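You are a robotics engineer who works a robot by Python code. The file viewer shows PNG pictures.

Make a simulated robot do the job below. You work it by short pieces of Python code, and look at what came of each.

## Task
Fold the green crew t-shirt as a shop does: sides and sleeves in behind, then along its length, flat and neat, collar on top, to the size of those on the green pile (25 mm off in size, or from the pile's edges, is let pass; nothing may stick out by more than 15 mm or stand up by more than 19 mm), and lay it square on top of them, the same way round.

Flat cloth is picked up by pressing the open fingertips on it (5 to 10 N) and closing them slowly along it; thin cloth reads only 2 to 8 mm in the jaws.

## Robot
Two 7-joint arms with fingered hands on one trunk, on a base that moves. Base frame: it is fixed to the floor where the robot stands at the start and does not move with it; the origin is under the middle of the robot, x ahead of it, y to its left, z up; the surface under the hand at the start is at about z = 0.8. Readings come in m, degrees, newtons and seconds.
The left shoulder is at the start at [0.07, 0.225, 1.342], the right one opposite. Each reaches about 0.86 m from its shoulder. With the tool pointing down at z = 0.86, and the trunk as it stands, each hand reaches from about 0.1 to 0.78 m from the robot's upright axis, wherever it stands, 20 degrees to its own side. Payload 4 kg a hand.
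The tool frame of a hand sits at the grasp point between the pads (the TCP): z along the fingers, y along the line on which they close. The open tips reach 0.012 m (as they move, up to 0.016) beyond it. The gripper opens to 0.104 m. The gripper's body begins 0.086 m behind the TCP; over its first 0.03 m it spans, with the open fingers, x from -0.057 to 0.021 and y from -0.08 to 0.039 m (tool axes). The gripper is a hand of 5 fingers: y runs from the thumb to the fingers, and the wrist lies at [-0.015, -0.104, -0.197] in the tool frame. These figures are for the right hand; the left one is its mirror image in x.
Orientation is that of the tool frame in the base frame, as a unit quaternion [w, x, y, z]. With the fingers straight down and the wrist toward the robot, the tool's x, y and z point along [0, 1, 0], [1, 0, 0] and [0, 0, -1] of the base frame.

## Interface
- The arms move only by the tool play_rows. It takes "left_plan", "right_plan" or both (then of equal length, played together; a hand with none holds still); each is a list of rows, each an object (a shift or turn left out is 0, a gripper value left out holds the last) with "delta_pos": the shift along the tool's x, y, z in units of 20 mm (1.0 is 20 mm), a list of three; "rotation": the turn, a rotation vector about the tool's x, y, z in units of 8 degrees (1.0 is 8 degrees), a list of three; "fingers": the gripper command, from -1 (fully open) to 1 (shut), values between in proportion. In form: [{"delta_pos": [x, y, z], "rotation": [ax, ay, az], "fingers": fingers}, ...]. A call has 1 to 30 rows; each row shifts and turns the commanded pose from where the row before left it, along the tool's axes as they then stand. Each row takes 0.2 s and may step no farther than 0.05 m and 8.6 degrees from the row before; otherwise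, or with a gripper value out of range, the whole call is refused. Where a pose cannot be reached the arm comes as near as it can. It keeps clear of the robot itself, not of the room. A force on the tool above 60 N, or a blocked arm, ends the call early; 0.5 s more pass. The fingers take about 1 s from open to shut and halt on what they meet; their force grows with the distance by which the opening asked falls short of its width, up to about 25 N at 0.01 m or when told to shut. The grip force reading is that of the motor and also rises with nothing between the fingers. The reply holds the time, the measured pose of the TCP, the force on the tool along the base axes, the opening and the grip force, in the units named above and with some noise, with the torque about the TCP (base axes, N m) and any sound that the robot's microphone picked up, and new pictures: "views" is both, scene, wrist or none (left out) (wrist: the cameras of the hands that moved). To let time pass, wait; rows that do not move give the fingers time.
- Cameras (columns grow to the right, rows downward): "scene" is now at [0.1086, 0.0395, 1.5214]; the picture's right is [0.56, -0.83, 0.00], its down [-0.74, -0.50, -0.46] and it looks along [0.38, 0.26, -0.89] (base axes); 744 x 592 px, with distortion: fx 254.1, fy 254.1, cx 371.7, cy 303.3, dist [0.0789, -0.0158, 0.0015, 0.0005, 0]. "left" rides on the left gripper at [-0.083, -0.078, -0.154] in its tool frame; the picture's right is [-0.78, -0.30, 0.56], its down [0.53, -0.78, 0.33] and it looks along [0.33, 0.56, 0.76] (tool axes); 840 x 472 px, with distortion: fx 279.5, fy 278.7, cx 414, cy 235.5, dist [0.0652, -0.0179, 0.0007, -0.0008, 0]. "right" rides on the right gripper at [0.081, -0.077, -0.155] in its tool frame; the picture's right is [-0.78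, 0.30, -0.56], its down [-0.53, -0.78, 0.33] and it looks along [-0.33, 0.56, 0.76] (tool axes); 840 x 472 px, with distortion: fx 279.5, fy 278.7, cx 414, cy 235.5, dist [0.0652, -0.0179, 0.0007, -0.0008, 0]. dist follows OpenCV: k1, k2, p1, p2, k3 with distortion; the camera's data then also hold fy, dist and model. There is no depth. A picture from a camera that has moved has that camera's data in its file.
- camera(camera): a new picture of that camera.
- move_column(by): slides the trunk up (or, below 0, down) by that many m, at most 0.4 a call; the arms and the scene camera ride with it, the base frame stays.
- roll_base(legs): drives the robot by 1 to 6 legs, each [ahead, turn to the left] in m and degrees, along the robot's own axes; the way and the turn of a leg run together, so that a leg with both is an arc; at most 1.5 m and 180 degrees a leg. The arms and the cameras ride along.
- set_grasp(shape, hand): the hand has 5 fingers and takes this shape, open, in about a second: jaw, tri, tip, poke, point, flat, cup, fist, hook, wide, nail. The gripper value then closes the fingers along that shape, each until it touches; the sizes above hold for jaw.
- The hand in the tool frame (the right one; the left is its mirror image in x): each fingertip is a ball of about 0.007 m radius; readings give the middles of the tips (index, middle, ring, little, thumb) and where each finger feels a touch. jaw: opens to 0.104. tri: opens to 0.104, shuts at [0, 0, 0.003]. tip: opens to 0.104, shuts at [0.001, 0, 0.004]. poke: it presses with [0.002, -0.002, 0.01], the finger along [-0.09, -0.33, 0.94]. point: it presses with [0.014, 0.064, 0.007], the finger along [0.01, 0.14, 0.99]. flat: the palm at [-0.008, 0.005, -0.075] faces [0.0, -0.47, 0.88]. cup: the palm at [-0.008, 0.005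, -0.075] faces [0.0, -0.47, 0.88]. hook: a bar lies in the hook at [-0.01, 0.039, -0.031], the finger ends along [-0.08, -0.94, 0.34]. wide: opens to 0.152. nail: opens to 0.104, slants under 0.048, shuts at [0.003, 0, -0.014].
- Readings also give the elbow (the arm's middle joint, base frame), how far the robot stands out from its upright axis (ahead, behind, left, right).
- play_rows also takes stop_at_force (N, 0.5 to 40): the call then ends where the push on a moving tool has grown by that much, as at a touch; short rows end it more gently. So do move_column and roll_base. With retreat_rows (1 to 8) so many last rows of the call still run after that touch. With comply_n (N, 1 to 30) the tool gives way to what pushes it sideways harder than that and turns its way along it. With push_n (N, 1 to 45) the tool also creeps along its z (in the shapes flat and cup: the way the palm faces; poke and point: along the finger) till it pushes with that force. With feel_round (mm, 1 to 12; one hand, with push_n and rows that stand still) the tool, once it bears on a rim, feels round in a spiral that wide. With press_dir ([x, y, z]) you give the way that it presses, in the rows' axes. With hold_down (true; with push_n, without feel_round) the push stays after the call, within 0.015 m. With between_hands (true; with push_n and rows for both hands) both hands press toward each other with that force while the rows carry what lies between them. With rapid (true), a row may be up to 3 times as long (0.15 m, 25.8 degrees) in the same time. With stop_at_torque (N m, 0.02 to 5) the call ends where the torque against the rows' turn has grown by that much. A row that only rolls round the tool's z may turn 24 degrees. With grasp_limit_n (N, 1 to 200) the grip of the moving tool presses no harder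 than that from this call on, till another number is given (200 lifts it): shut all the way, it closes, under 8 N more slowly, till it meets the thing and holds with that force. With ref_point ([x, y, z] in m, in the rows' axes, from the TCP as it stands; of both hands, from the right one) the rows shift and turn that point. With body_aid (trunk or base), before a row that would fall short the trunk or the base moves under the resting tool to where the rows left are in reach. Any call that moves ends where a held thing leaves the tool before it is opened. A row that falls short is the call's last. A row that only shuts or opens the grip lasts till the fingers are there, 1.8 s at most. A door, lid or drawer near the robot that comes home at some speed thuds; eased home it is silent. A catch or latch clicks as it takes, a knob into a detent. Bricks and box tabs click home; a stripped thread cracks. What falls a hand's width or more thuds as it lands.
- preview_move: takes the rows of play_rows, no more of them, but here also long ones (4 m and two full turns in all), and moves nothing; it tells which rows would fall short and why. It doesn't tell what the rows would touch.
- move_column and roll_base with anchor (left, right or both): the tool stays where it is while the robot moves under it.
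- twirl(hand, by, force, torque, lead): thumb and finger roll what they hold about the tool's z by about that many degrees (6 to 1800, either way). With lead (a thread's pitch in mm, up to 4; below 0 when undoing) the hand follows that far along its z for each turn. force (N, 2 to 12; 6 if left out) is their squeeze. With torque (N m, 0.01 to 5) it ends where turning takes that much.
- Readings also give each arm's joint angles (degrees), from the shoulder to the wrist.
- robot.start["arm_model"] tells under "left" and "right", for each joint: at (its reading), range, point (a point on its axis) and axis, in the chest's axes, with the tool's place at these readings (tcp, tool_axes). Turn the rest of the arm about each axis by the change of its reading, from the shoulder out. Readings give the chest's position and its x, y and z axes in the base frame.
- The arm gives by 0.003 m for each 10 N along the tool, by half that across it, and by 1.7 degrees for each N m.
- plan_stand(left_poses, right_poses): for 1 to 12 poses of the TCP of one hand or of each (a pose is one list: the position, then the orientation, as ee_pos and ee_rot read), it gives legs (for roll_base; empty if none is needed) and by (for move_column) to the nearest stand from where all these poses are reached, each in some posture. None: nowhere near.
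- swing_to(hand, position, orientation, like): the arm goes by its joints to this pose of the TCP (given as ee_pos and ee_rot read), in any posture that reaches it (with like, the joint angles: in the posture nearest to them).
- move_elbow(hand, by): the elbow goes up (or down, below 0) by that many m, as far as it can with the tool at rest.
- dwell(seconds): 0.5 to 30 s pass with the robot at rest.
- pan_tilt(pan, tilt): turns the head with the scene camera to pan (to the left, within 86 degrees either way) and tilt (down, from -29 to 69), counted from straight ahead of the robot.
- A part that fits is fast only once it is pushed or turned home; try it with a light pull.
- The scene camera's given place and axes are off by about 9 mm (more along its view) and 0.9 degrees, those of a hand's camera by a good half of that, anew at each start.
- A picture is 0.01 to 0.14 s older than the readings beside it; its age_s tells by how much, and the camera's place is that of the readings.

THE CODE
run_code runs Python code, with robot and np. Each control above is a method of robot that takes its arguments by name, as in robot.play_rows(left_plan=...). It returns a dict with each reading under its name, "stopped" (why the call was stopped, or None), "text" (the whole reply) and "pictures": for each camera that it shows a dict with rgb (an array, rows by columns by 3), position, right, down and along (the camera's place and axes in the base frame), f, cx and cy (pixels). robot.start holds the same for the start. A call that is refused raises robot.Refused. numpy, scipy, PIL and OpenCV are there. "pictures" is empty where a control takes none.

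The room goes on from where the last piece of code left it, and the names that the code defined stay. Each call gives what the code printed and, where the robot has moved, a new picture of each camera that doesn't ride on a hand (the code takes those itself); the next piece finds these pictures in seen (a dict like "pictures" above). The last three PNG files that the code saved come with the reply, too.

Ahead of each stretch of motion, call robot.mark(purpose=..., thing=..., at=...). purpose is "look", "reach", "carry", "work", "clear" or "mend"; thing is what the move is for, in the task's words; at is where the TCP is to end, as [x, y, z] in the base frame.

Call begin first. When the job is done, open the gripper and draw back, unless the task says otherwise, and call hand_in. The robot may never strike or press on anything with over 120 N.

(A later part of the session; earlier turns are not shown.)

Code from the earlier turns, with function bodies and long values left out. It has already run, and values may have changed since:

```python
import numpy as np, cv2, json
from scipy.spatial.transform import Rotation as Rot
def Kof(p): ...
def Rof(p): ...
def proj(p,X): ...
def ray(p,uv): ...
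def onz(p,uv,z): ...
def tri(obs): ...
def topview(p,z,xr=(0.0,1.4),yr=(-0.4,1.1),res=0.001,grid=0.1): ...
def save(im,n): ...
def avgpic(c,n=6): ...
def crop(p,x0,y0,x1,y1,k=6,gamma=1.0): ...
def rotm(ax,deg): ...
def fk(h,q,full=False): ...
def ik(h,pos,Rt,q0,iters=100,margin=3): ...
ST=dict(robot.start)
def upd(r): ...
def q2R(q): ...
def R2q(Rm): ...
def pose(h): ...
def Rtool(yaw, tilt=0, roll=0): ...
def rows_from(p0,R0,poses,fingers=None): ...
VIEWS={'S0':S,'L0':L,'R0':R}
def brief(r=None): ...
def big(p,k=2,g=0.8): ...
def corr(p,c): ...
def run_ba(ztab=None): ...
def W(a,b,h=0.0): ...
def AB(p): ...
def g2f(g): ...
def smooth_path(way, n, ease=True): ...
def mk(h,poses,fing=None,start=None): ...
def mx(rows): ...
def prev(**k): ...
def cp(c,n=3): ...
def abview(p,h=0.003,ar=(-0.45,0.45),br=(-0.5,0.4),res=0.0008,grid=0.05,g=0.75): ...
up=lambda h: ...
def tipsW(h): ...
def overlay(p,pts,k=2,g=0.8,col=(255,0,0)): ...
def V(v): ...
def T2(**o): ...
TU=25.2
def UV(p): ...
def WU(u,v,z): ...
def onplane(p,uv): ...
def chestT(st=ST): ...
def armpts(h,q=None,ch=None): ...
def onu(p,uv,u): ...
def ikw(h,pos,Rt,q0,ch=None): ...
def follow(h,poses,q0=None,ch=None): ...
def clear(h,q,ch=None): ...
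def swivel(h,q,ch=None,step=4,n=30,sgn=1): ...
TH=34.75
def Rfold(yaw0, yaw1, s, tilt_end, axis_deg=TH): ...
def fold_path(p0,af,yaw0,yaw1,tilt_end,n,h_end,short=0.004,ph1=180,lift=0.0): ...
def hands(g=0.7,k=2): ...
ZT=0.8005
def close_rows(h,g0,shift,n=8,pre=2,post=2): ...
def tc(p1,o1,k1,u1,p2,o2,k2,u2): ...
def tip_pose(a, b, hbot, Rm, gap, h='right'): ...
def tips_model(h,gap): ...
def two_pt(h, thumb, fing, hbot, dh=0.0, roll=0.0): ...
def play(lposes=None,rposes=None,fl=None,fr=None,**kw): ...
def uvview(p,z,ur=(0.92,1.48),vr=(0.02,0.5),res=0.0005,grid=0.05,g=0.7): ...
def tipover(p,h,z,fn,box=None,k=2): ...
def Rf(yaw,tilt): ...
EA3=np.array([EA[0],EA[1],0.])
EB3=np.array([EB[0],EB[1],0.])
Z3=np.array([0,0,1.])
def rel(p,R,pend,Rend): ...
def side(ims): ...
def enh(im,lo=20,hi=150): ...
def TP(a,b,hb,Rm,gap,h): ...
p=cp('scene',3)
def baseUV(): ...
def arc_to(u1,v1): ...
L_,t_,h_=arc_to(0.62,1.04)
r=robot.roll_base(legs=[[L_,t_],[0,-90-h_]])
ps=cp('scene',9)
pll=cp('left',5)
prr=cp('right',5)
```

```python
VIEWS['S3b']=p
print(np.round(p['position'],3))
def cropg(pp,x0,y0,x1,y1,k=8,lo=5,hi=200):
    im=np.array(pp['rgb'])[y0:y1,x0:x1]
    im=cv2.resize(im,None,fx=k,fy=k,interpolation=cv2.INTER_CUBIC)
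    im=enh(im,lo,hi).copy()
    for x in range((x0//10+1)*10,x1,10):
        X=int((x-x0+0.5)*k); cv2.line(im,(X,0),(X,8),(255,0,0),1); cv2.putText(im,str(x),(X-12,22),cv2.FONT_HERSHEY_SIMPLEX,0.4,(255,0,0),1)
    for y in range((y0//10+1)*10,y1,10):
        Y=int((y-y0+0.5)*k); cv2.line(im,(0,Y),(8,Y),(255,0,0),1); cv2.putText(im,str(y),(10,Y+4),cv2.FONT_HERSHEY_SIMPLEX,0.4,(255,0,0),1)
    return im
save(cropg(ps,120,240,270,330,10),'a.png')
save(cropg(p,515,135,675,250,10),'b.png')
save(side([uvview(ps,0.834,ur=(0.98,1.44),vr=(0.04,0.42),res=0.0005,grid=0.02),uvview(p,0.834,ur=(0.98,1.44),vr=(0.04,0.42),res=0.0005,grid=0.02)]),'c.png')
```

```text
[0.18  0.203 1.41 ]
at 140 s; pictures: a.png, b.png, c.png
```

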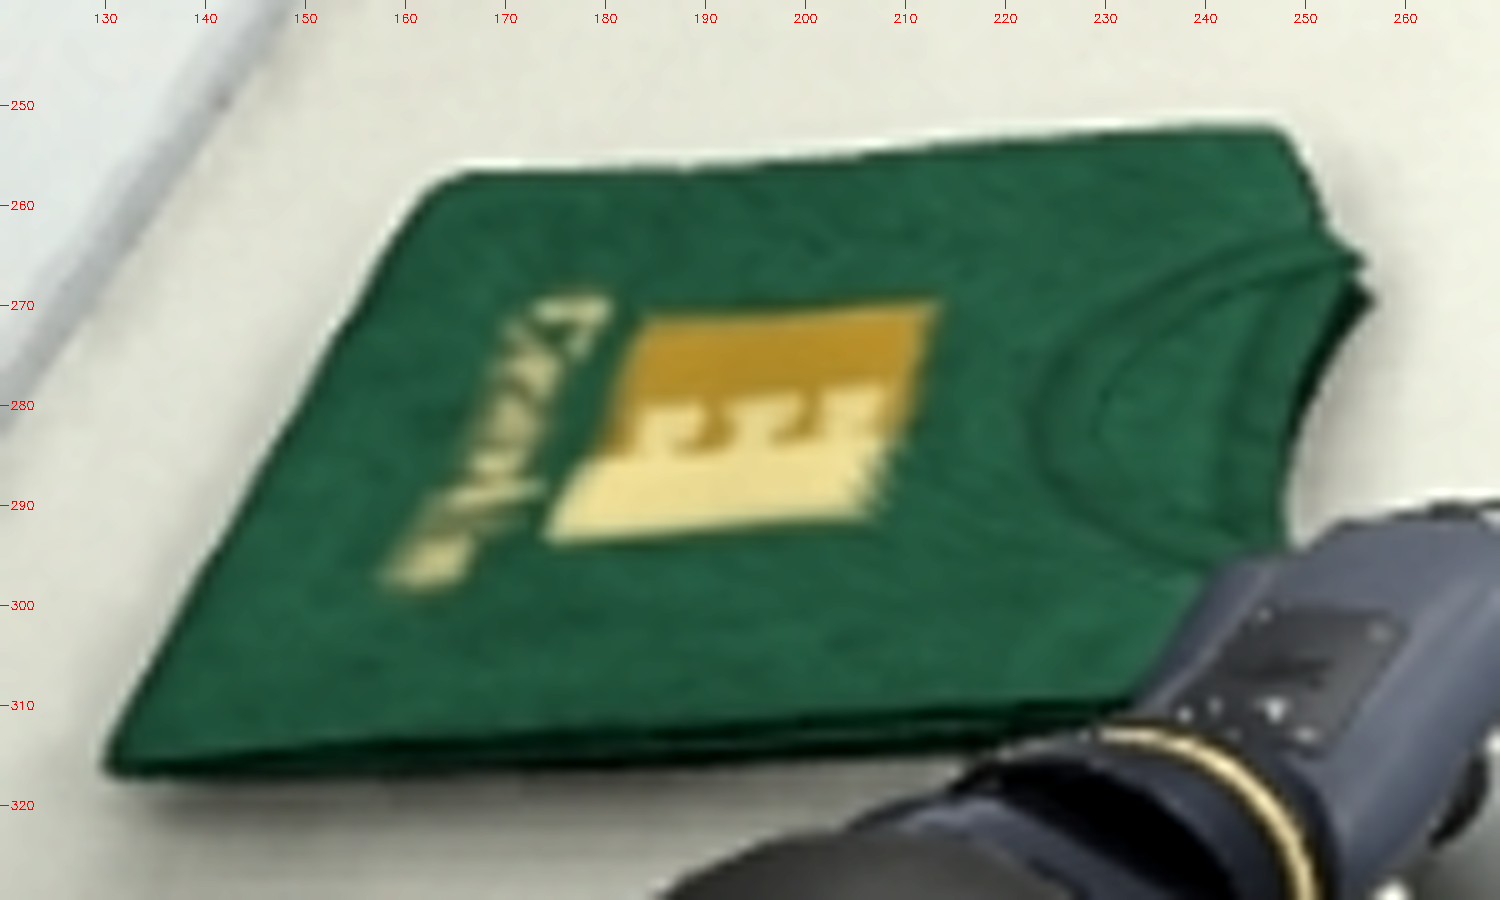

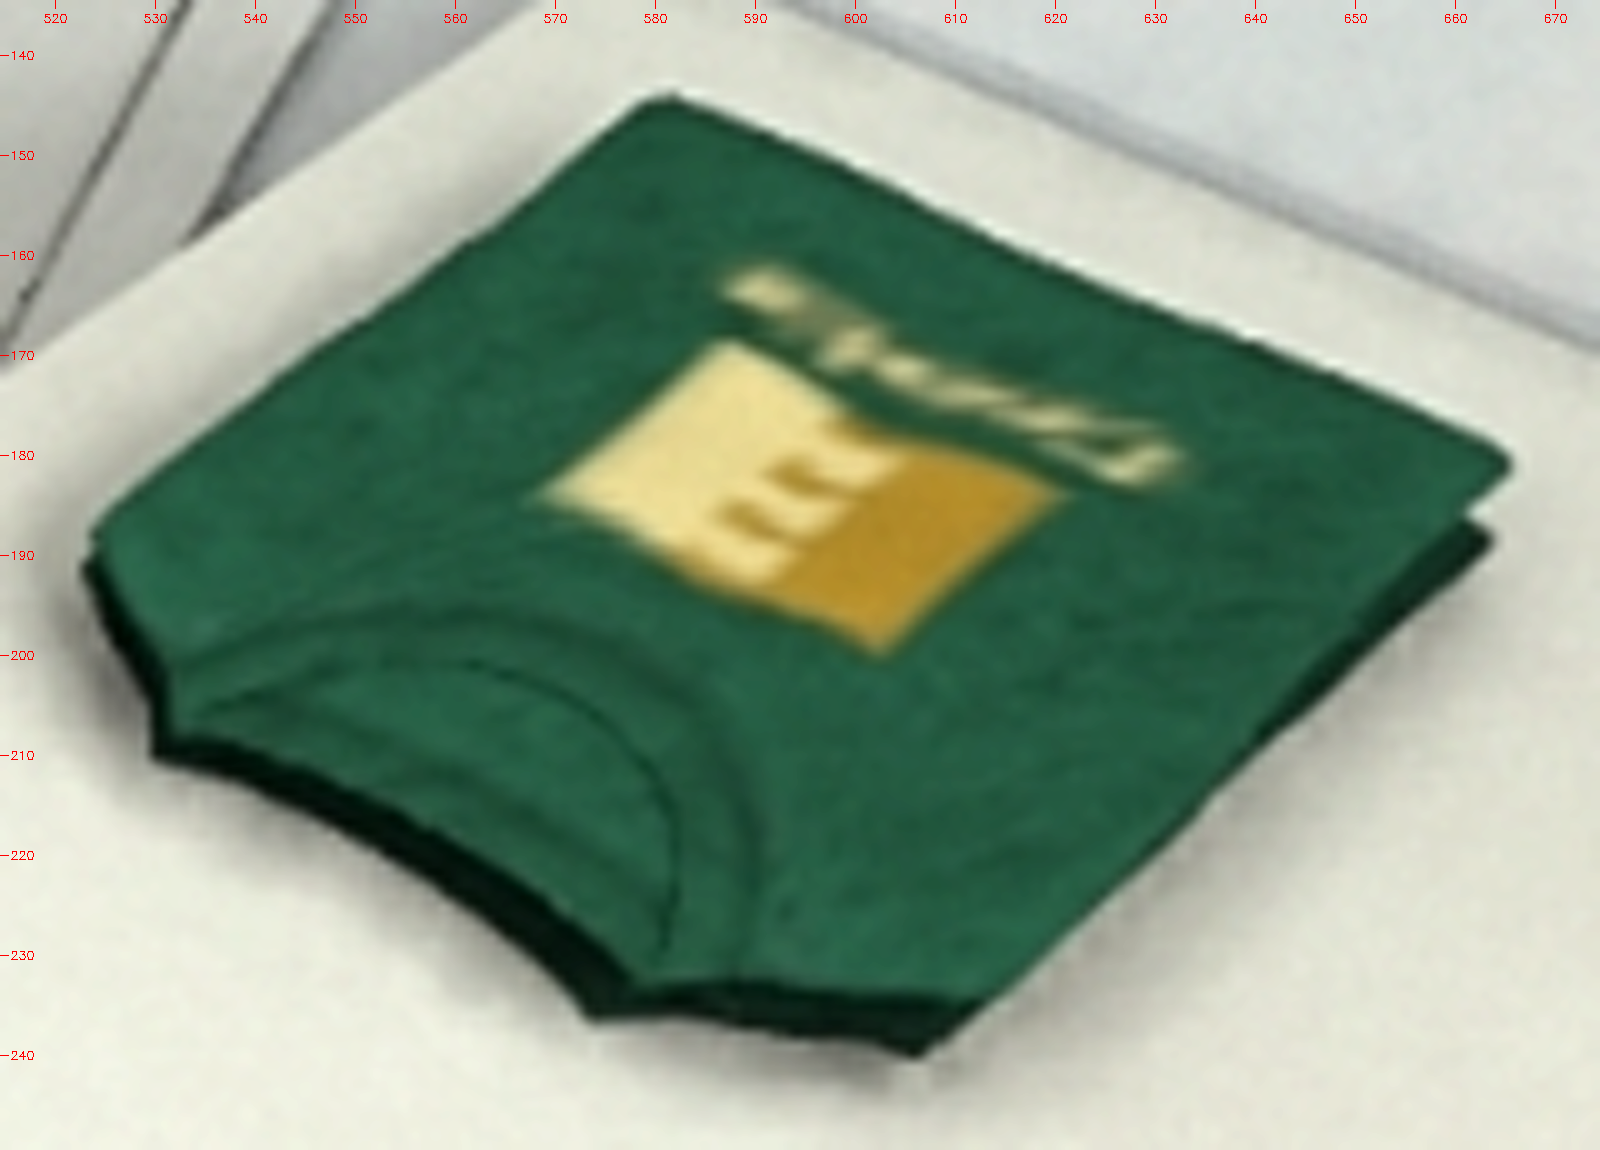

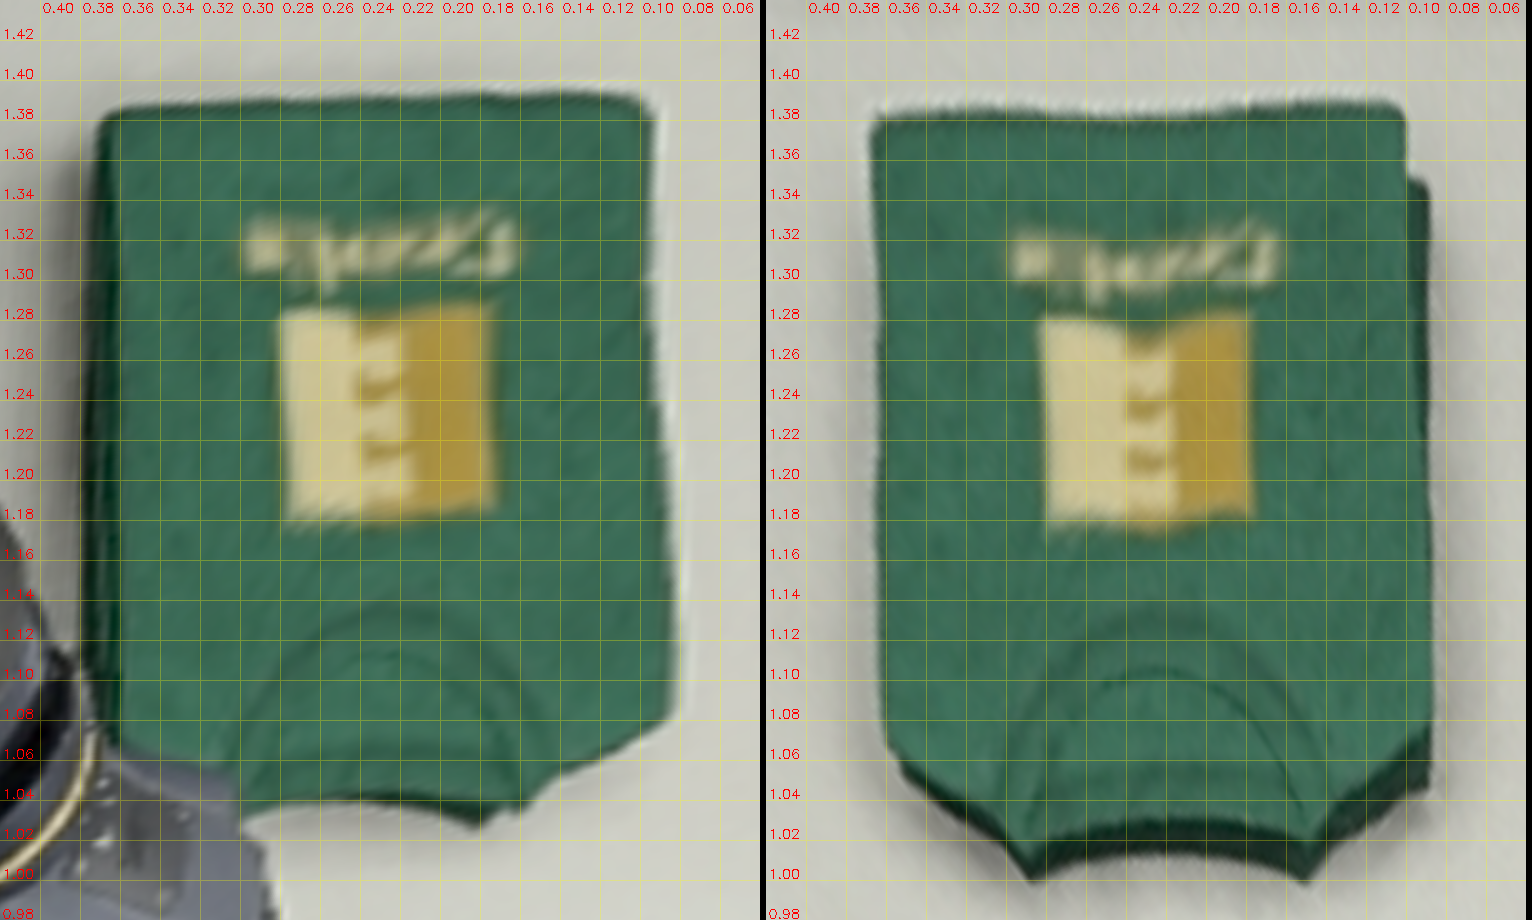

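```python
from scipy.ndimage import map_coordinates
def sample(pp,X):
    uv=proj(pp,X); im=np.array(pp['rgb']).astype(float)
    return np.stack([map_coordinates(im[:,:,c],[uv[:,1],uv[:,0]],order=1,mode='nearest') for c in range(3)],1)
def edge_a(pp,b,h,a_out,a_in):
    aa=np.linspace(a_out,a_in,161); vals=np.zeros(161)
    for db in (-0.006,0,0.006):
        X=np.array([W(a,b+db,h) for a in aa]); c=sample(pp,X); vals+=c[:,0]/3
    # steepest fall in red
    g=np.gradient(cv2.GaussianBlur(vals[None,:],(0,0),2)[0]); i=np.argmin(g)
    return aa[i]
for nm,pp in [('front',p),('side',ps),('Lcam',pll)]:
    print(nm,np.round(AB(np.array(pp['position'])),3))
    for b in [-0.39,-0.3,-0.2,-0.1,0.0,0.1,0.2]:
        n_=edge_a(pp,b,0.01,-0.16,-0.08); f_=edge_a(pp,b,0.01,0.18,0.10)
        print('  b',b,'near %.4f far %.4f w %.4f'%(n_,f_,f_-n_))
save(abview(ps,0.01,ar=(-0.2,0.2),br=(-0.47,0.33),res=0.0006),'a.png')
```

```text
front [-0.365 -0.153  0.609]
  b -0.39 near -0.1215 far 0.1240 w 0.2455
  b -0.3 near -0.1210 far 0.1300 w 0.2510
  b -0.2 near -0.1210 far 0.1380 w 0.2590
  b -0.1 near -0.1205 far 0.1400 w 0.2605
  b 0.0 near -0.1130 far 0.1435 w 0.2565
  b 0.1 near -0.1020 far 0.1465 w 0.2485
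  b 0.2 near -0.1125 far 0.1490 w 0.2615
side [ 0.119 -0.85   0.748]
  b -0.39 near -0.1160 far 0.1230 w 0.2390
  b -0.3 near -0.1175 far 0.1300 w 0.2475
  b -0.2 near -0.1170 far 0.1350 w 0.2520
  b -0.1 near -0.1140 far 0.1385 w 0.2525
  b 0.0 near -0.1105 far 0.1420 w 0.2525
  b 0.1 near -0.1085 far 0.1480 w 0.2565
  b 0.2 near -0.1100 far 0.1465 w 0.2565
Lcam [ 0.234 -0.613  0.337]
  b -0.39 near -0.1150 far 0.1280 w 0.2430
  b -0.3 near -0.1205 far 0.1350 w 0.2555
  b -0.2 near -0.1200 far 0.1410 w 0.2610
  b -0.1 near -0.1150 far 0.1385 w 0.2535
  b 0.0 near -0.1165 far 0.1410 w 0.2575
  b 0.1 near -0.1150 far 0.1455 w 0.2605
  b 0.2 near -0.1120 far 0.1445 w 0.2565
at 140 s; pictures: a.png
```

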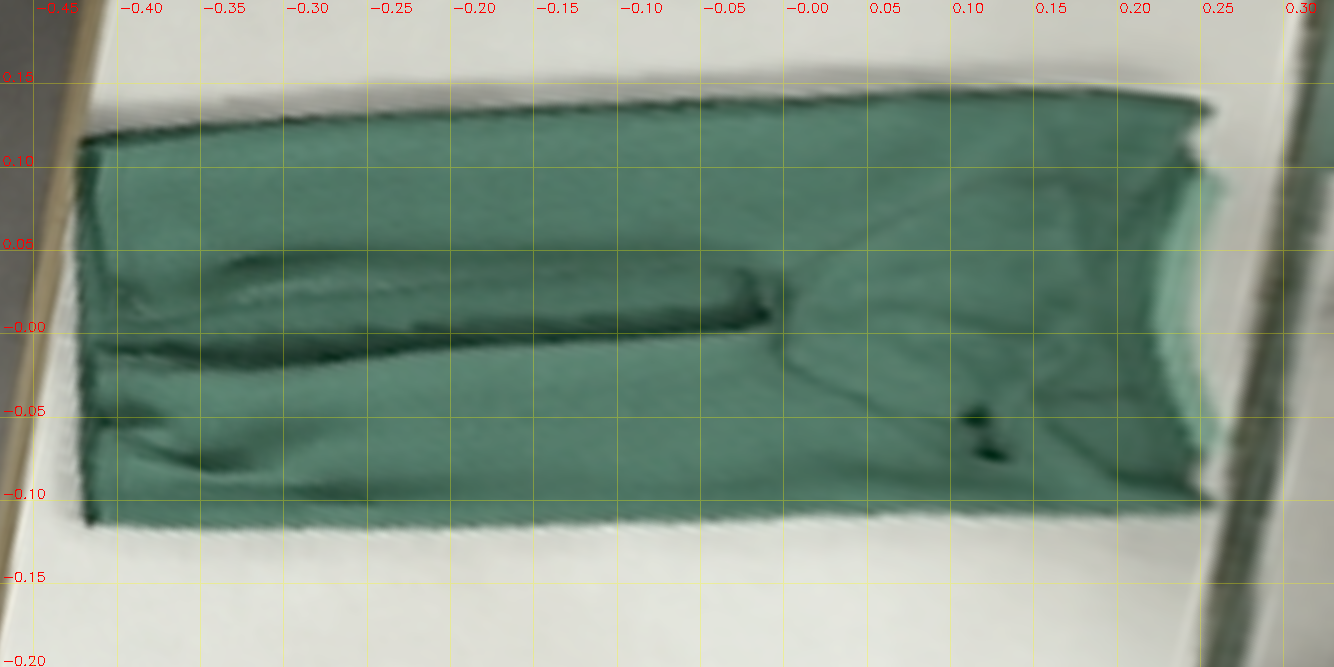

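```python
RD=np.array([[0,1,0],[1,0,0],[0,0,-1.]]).T
def Rq(yaw,toe=0,tilt=0,lean=0):
    # yaw: working direction (deg, world); toe: extra turn about vertical; lean: about tool y; tilt: about the working frame's left axis (+ = fingers forward)
    left=np.array([-np.sin(np.radians(yaw)),np.cos(np.radians(yaw)),0])
    return Rot.from_rotvec(-np.radians(tilt)*left).as_matrix()@Rot.from_euler('z',yaw+toe,degrees=True).as_matrix()@RD@Rot.from_euler('y',lean,degrees=True).as_matrix()
YB=TH-90
RLh=Rq(YB,-20); RRh=Rq(YB,20)
gH=0.065
pLh=W(0.094,-0.371,0.035); pRh=W(-0.090,-0.368,0.035)
for h,pp,Rm in [('left',pLh,RLh),('right',pRh,RRh)]:
    print(h,[np.round(AB(pp+Rm@t),3).tolist() for t in tips_model(h,gH)], 'cam',np.round(AB(pp+Rm@np.array([0.082 if h=='right' else -0.082,-0.077,-0.155])),3))
lp=smooth_path([pose('left'),(pLh+Z3*0.07+0.04*EA3-0.025*EB3,Rq(YB,-20,5)),(pLh,RLh)],14)
rp=smooth_path([pose('right'),(pRh+Z3*0.06-0.02*EA3-0.05*EB3,Rq(YB,14,0)),(pRh,RRh)],14)
fl=[g2f(gH)]*14; fr=[g2f(g) for g in np.linspace(0.1,gH,7)[1:]]+[g2f(gH)]*8
print(prev(left_plan=mk('left',lp,fl),right_plan=mk('right',rp,fr)))
print(close_rows('right',0.05,0.0)); print(close_rows('right',0.05,0.01)[3])
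```

```text
left [[0.075, -0.336, 0.031], [0.09, -0.33, 0.031], [0.106, -0.324, 0.035], [0.12, -0.317, 0.047], [0.108, -0.408, 0.033]] cam [ 0.043 -0.471  0.19 ]
right [[-0.071, -0.333, 0.031], [-0.086, -0.327, 0.031], [-0.102, -0.321, 0.035], [-0.116, -0.314, 0.047], [-0.104, -0.405, 0.033]] cam [-0.039 -0.468  0.19 ]
{'left_plan': (np.float64(0.025), np.float64(1.3)), 'right_plan': (np.float64(0.027), np.float64(5.1))} every row is in reach
left fingertips at the last pose, as now bent (base frame): [[0.436, 0.608, 0.832], [0.453, 0.613, 0.832], [0.468, 0.616, 0.835], [0.484, 0.618, 0.848], [0.424, 0.677, 0.833]]
right fingertips at the last pose, as now bent (base frame): [[0.334, 0.507, 0.832], [0.325, 0.493, 0.831], [0.315, 0.479, 0.834], [0.305, 0.468, 0.854], [0.236, 0.569, 0.833]]
None
[{'delta_pos': [0, 0, 0]}, {'delta_pos': [0, 0, 0]}, {'delta_pos': [0.0, 0.0, 0.0], 'fingers': 0.15865384615384603}, {'delta_pos': [0.0, 0.0, 0.0], 'fingers': 0.27884615384615374}, {'delta_pos': [0.0, 0.0, 0.0], 'fingers': 0.39903846153846156}, {'delta_pos': [0.0, 0.0, 0.0], 'fingers': 0.5192307692307692}, {'delta_pos': [0.0, 0.0, 0.0], 'fingers': 0.6394230769230769}, {'delta_pos': [0.0, 0.0, 0.0], 'fingers': 0.7596153846153846}, {'delta_pos': [0.0, 0.0, 0.0], 'fingers': 0.8798076923076923}, {'delta_pos': [0.0, 0.0, 0.0], 'fingers': 1.0}, {'delta_pos': [0, 0, 0], 'fingers': 1.0}, {'delta_pos': [0, 0, 0], 'fingers': 1.0}]
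{'delta_pos': [-4.9178030996199506e-05, 0.06236869403732213, -0.00404889930723969], 'fingers': 0.27884615384615374}
at 140 s; pictures: scene
```

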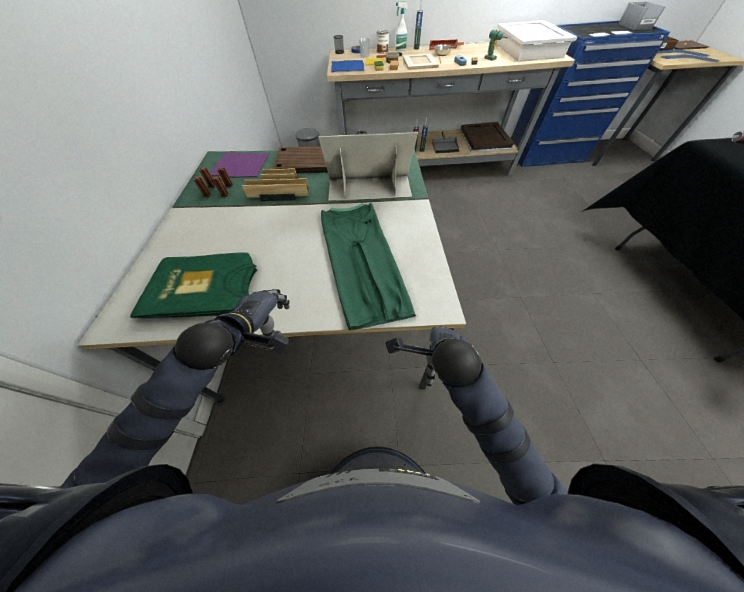

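```python
robot.mark(purpose='reach',thing='green t-shirt (hem corners)',at=[float(x) for x in pRh])
r=play(lp,rp,fl,fr); brief(r)
pll=cp('left',3); prr=cp('right',3); ps=cp('scene',5); VIEWS['S5']=ps; VIEWS['L5']=pll; VIEWS['R5']=prr
save(big(pll,2,0.7),'l.png'); save(big(prr,2,0.7),'r.png')
A=abview(pll,0.012,ar=(-0.16,0.16),br=(-0.47,-0.25),res=0.0004,grid=0.02); B=abview(prr,0.012,ar=(-0.16,0.16),br=(-0.47,-0.25),res=0.0004,grid=0.02)
save(side([A,B]),'a.png')
```

```text
t 143.1 stopped None base [0.1346, 1.1583, -67.7] chest [0.1388, 1.1589, 1.343]
left [0.4336 0.6433 0.8359] F [-0.1, -0.3, 1.4] gap 0.0655 grip 0.0 q [26.0, 11.1, -40.7, 74.9, 5.2, -56.5, 33.0]
right [0.2842 0.5359 0.8355] F [1.9, -0.9, -1.2] gap 0.0654 grip 0.0 q [32.9, 9.7, -31.2, 59.4, 33.0, -49.2, -15.4]
at 143 s; pictures: scene, l.png, r.png, a.png
```

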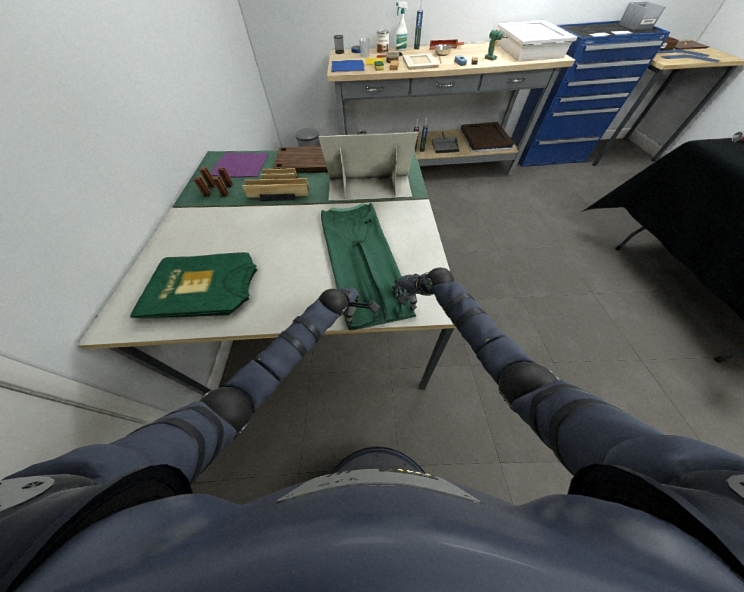

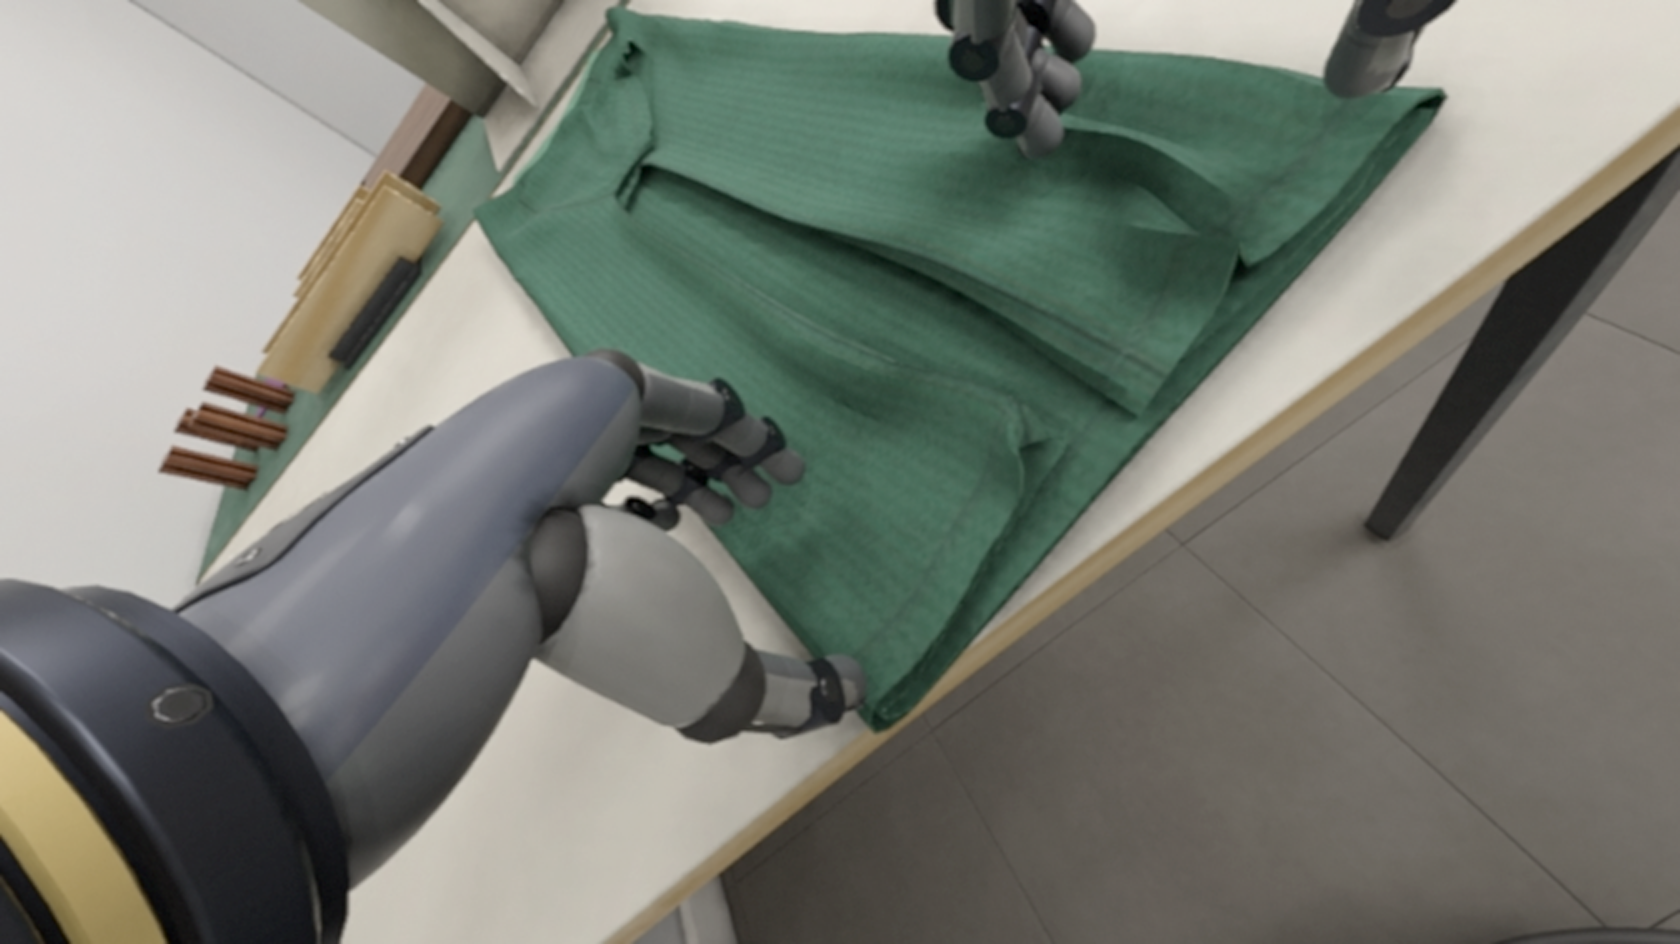

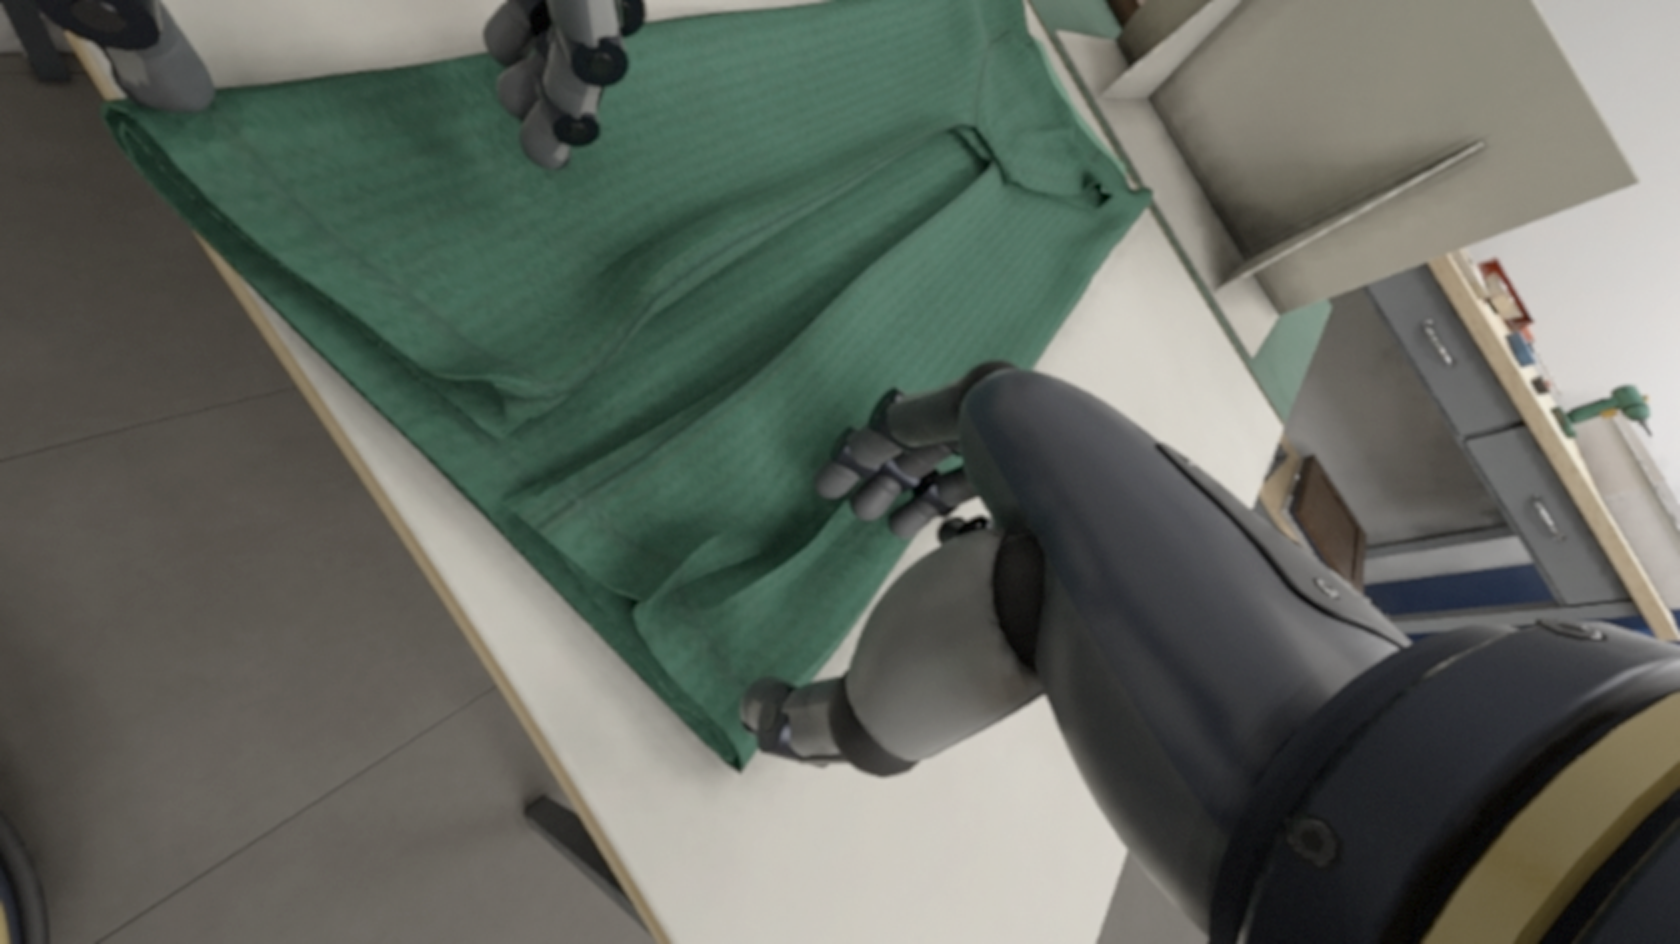

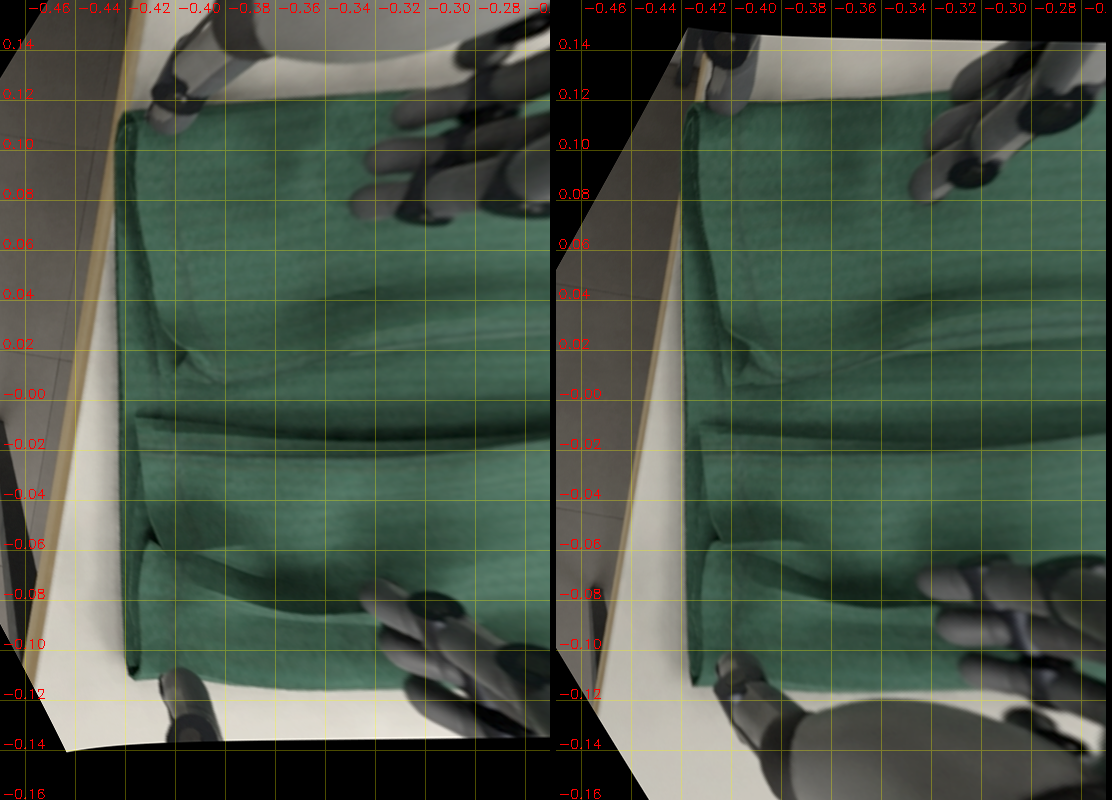

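```python
lp=smooth_path([pose('left'),(W(0.091,-0.369,0.0165),RLh)],4)
rp=smooth_path([pose('right'),(W(-0.087,-0.366,0.0165),RRh)],4)
robot.mark(purpose='reach',thing='green t-shirt (hem corners)',at=[float(x) for x in rp[-1][0]])
r=play(lp,rp); brief(r)
r=robot.play_rows(left_plan=close_rows('left',gH,0.0,n=9,pre=3),right_plan=close_rows('right',gH,0.0,n=9,pre=3),push_n=8); upd(r); brief(r)
for h in ['left','right']: print(h,np.round(AB(pose(h)[0]),4))
hands()
```

```text
t 144.3 stopped None base [0.1346, 1.1583, -67.7] chest [0.1388, 1.1588, 1.343]
left [0.4311 0.6395 0.8173] F [0.0, -0.7, 1.6] gap 0.0655 grip 0.0 q [26.4, 9.6, -40.8, 70.1, 5.2, -53.1, 32.9]
right [0.2871 0.5351 0.8173] F [1.8, -1.9, -0.1] gap 0.0654 grip 0.1 q [33.5, 8.3, -31.5, 54.5, 33.7, -45.7, -17.4]
t 149.4 stopped None base [0.1346, 1.1583, -67.7] chest [0.1382, 1.1608, 1.343]
left [0.4302 0.6378 0.8144] F [0.6, -2.6, 9.0] gap 0.0126 grip 25.4 q [26.5, 9.2, -40.8, 68.9, 4.9, -51.6, 33.0]
right [0.29   0.5346 0.8143] F [3.6, -0.3, 6.4] gap 0.0123 grip 25.0 q [33.8, 7.8, -31.5, 52.7, 34.9, -43.9, -19.3]
left [ 0.0885 -0.3685  0.0139]
right [-0.0855 -0.3636  0.0138]
at 150 s; pictures: scene, l.png, r.png
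```

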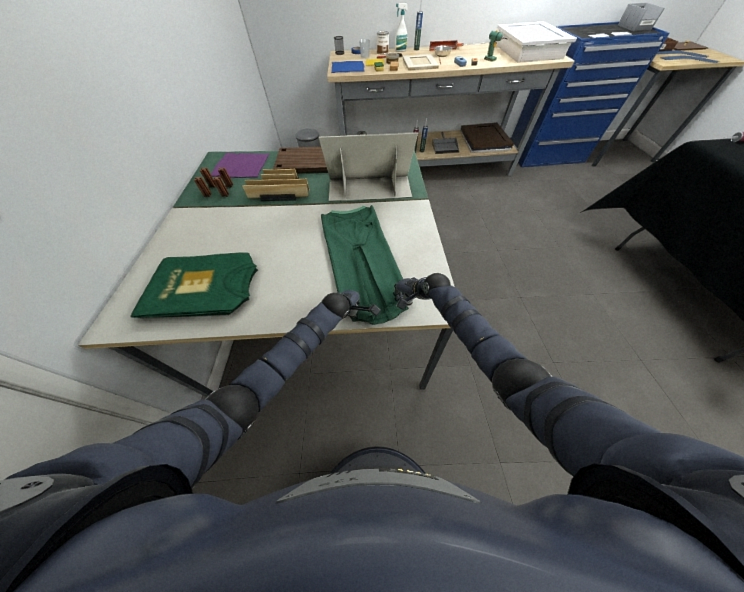

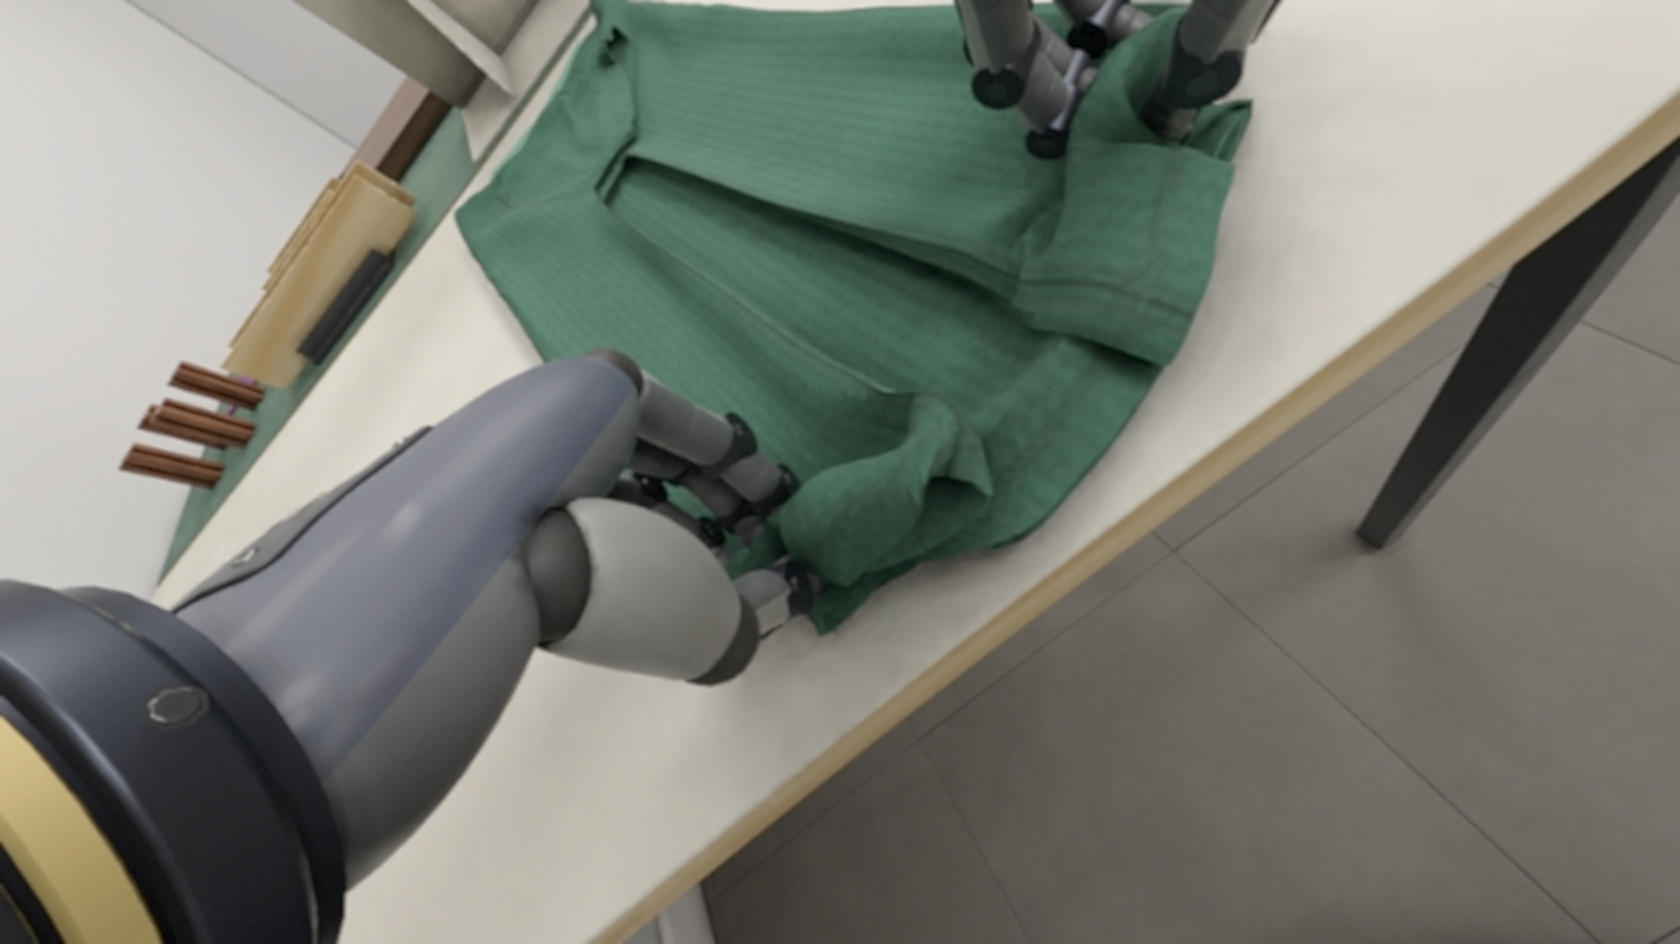

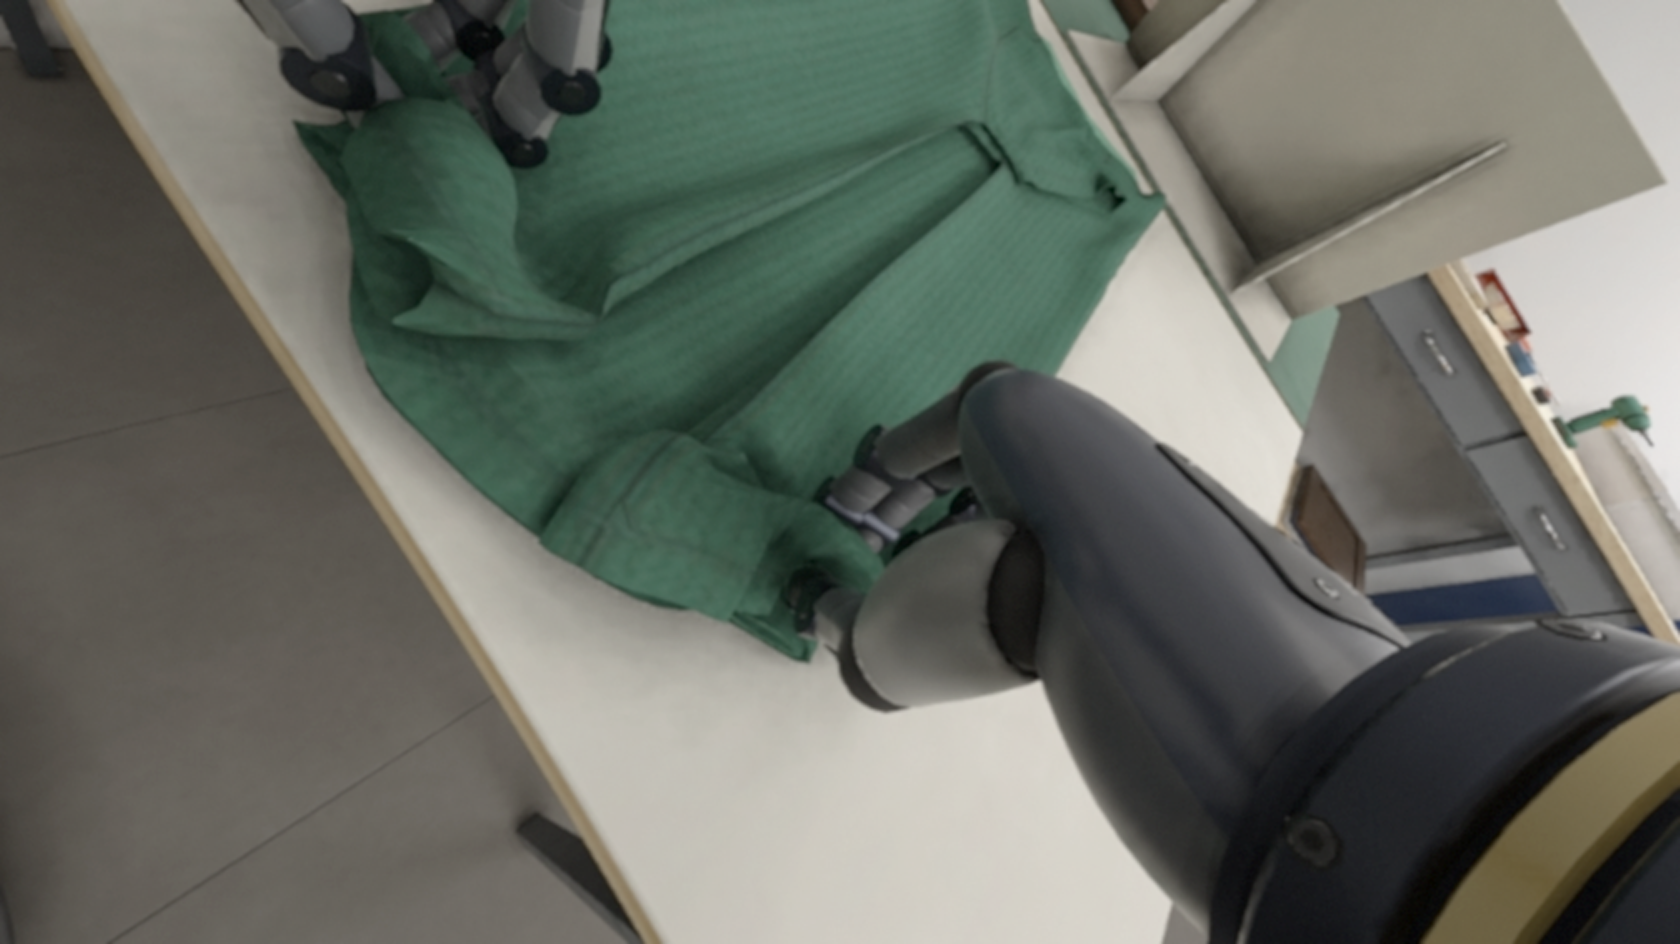

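```python
YV=TU-90
def pair(uc,vc,h,yaw,half,toe,tilt=0,lean=0):
    c=WU(uc,vc,ZT+h); left=np.array([-np.sin(np.radians(yaw)),np.cos(np.radians(yaw)),0])
    return (c+half*left,Rq(yaw,-toe,tilt,lean)),(c-half*left,Rq(yaw,toe,tilt,-lean))
pL,RL=pose('left'); pR,RR=pose('right')
print(np.round(UV(pL),4),np.round(UV(pR),4),np.linalg.norm(pL-pR))
c=np.ravel(UV((pL+pR)/2))
way=[pair(c[0],c[1]+0.012,0.045,YB,0.0885,20),pair(c[0]+0.016,c[1]+0.10,0.095,YB-4,0.089,20,3),pair(c[0]+0.036,c[1]+0.19,0.135,YB-7.5,0.089,20,6),pair(c[0]+0.05,0.645,0.158,YV,0.089,20,8)]
sL=(pL-Z3*0.003,RL); sR=(pR-Z3*0.002,RR)
lp=smooth_path([sL]+[w[0] for w in way],20); rp=smooth_path([sR]+[w[1] for w in way],20)
print(prev(left_plan=mk('left',lp,start=sL),right_plan=mk('right',rp,start=sR)))
```

```text
[0.6608 0.3939 0.8144] [0.49   0.3602 0.8143] 0.17408701847064884
{'left_plan': (np.float64(0.02), np.float64(1.0)), 'right_plan': (np.float64(0.022), np.float64(1.0))} every row is in reach
left fingertips at the last pose, as now bent (base frame): [[0.368, 0.872, 0.956], [0.383, 0.875, 0.957], [0.4, 0.88, 0.961], [0.414, 0.882, 0.974], [0.37, 0.892, 0.957]]
right fingertips at the last pose, as now bent (base frame): [[0.224, 0.806, 0.954], [0.211, 0.794, 0.956], [0.197, 0.785, 0.959], [0.186, 0.776, 0.972], [0.208, 0.816, 0.956]]
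None
at 150 s; pictures: scene
```

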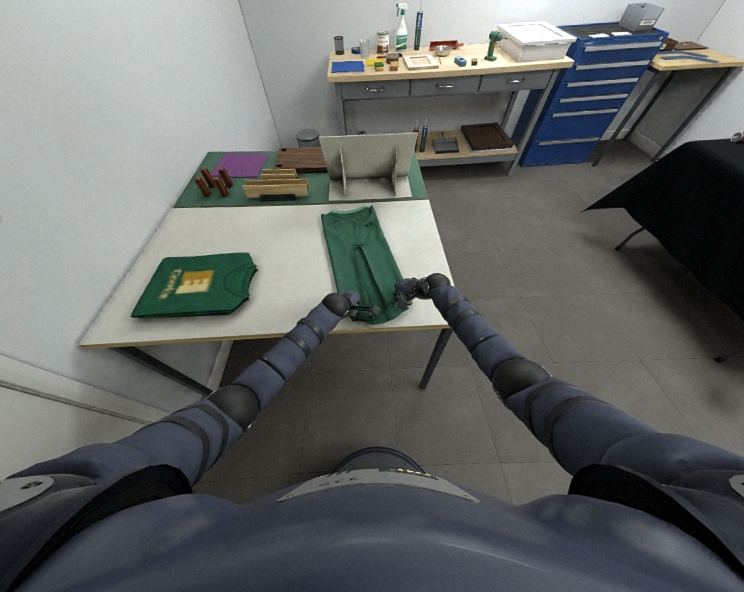

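```python
robot.mark(purpose='work',thing='green t-shirt (fold along its length)',at=[float(x) for x in rp[-1][0]])
r=robot.play_rows(left_plan=mk('left',lp,start=sL),right_plan=mk('right',rp,start=sR)); upd(r); brief(r)
for h in ['left','right']: print(h,np.round(UV(pose(h)[0]),4))
ps=cp('scene',5)
save(uvview(ps,0.81,ur=(0.40,0.86),vr=(-0.05,0.6),res=0.0006),'uv.png')
hands()
```

```text
t 154.1 stopped None base [0.1346, 1.1583, -67.7] chest [0.1389, 1.1587, 1.3428]
left [0.3708 0.8872 0.9579] F [-1.2, -0.9, -1.5] gap 0.0097 grip 25.1 q [-7.0, 35.3, -43.4, 139.5, -9.4, -74.9, 39.0]
right [0.2098 0.8121 0.9572] F [2.1, -3.1, -1.0] gap 0.007 grip 25.1 q [-12.3, 17.6, -36.6, 135.5, -9.3, -74.1, 17.4]
left [0.7133 0.6449 0.9579]
right [0.5356 0.6455 0.9572]
at 154 s; pictures: scene, uv.png, l.png, r.png
```

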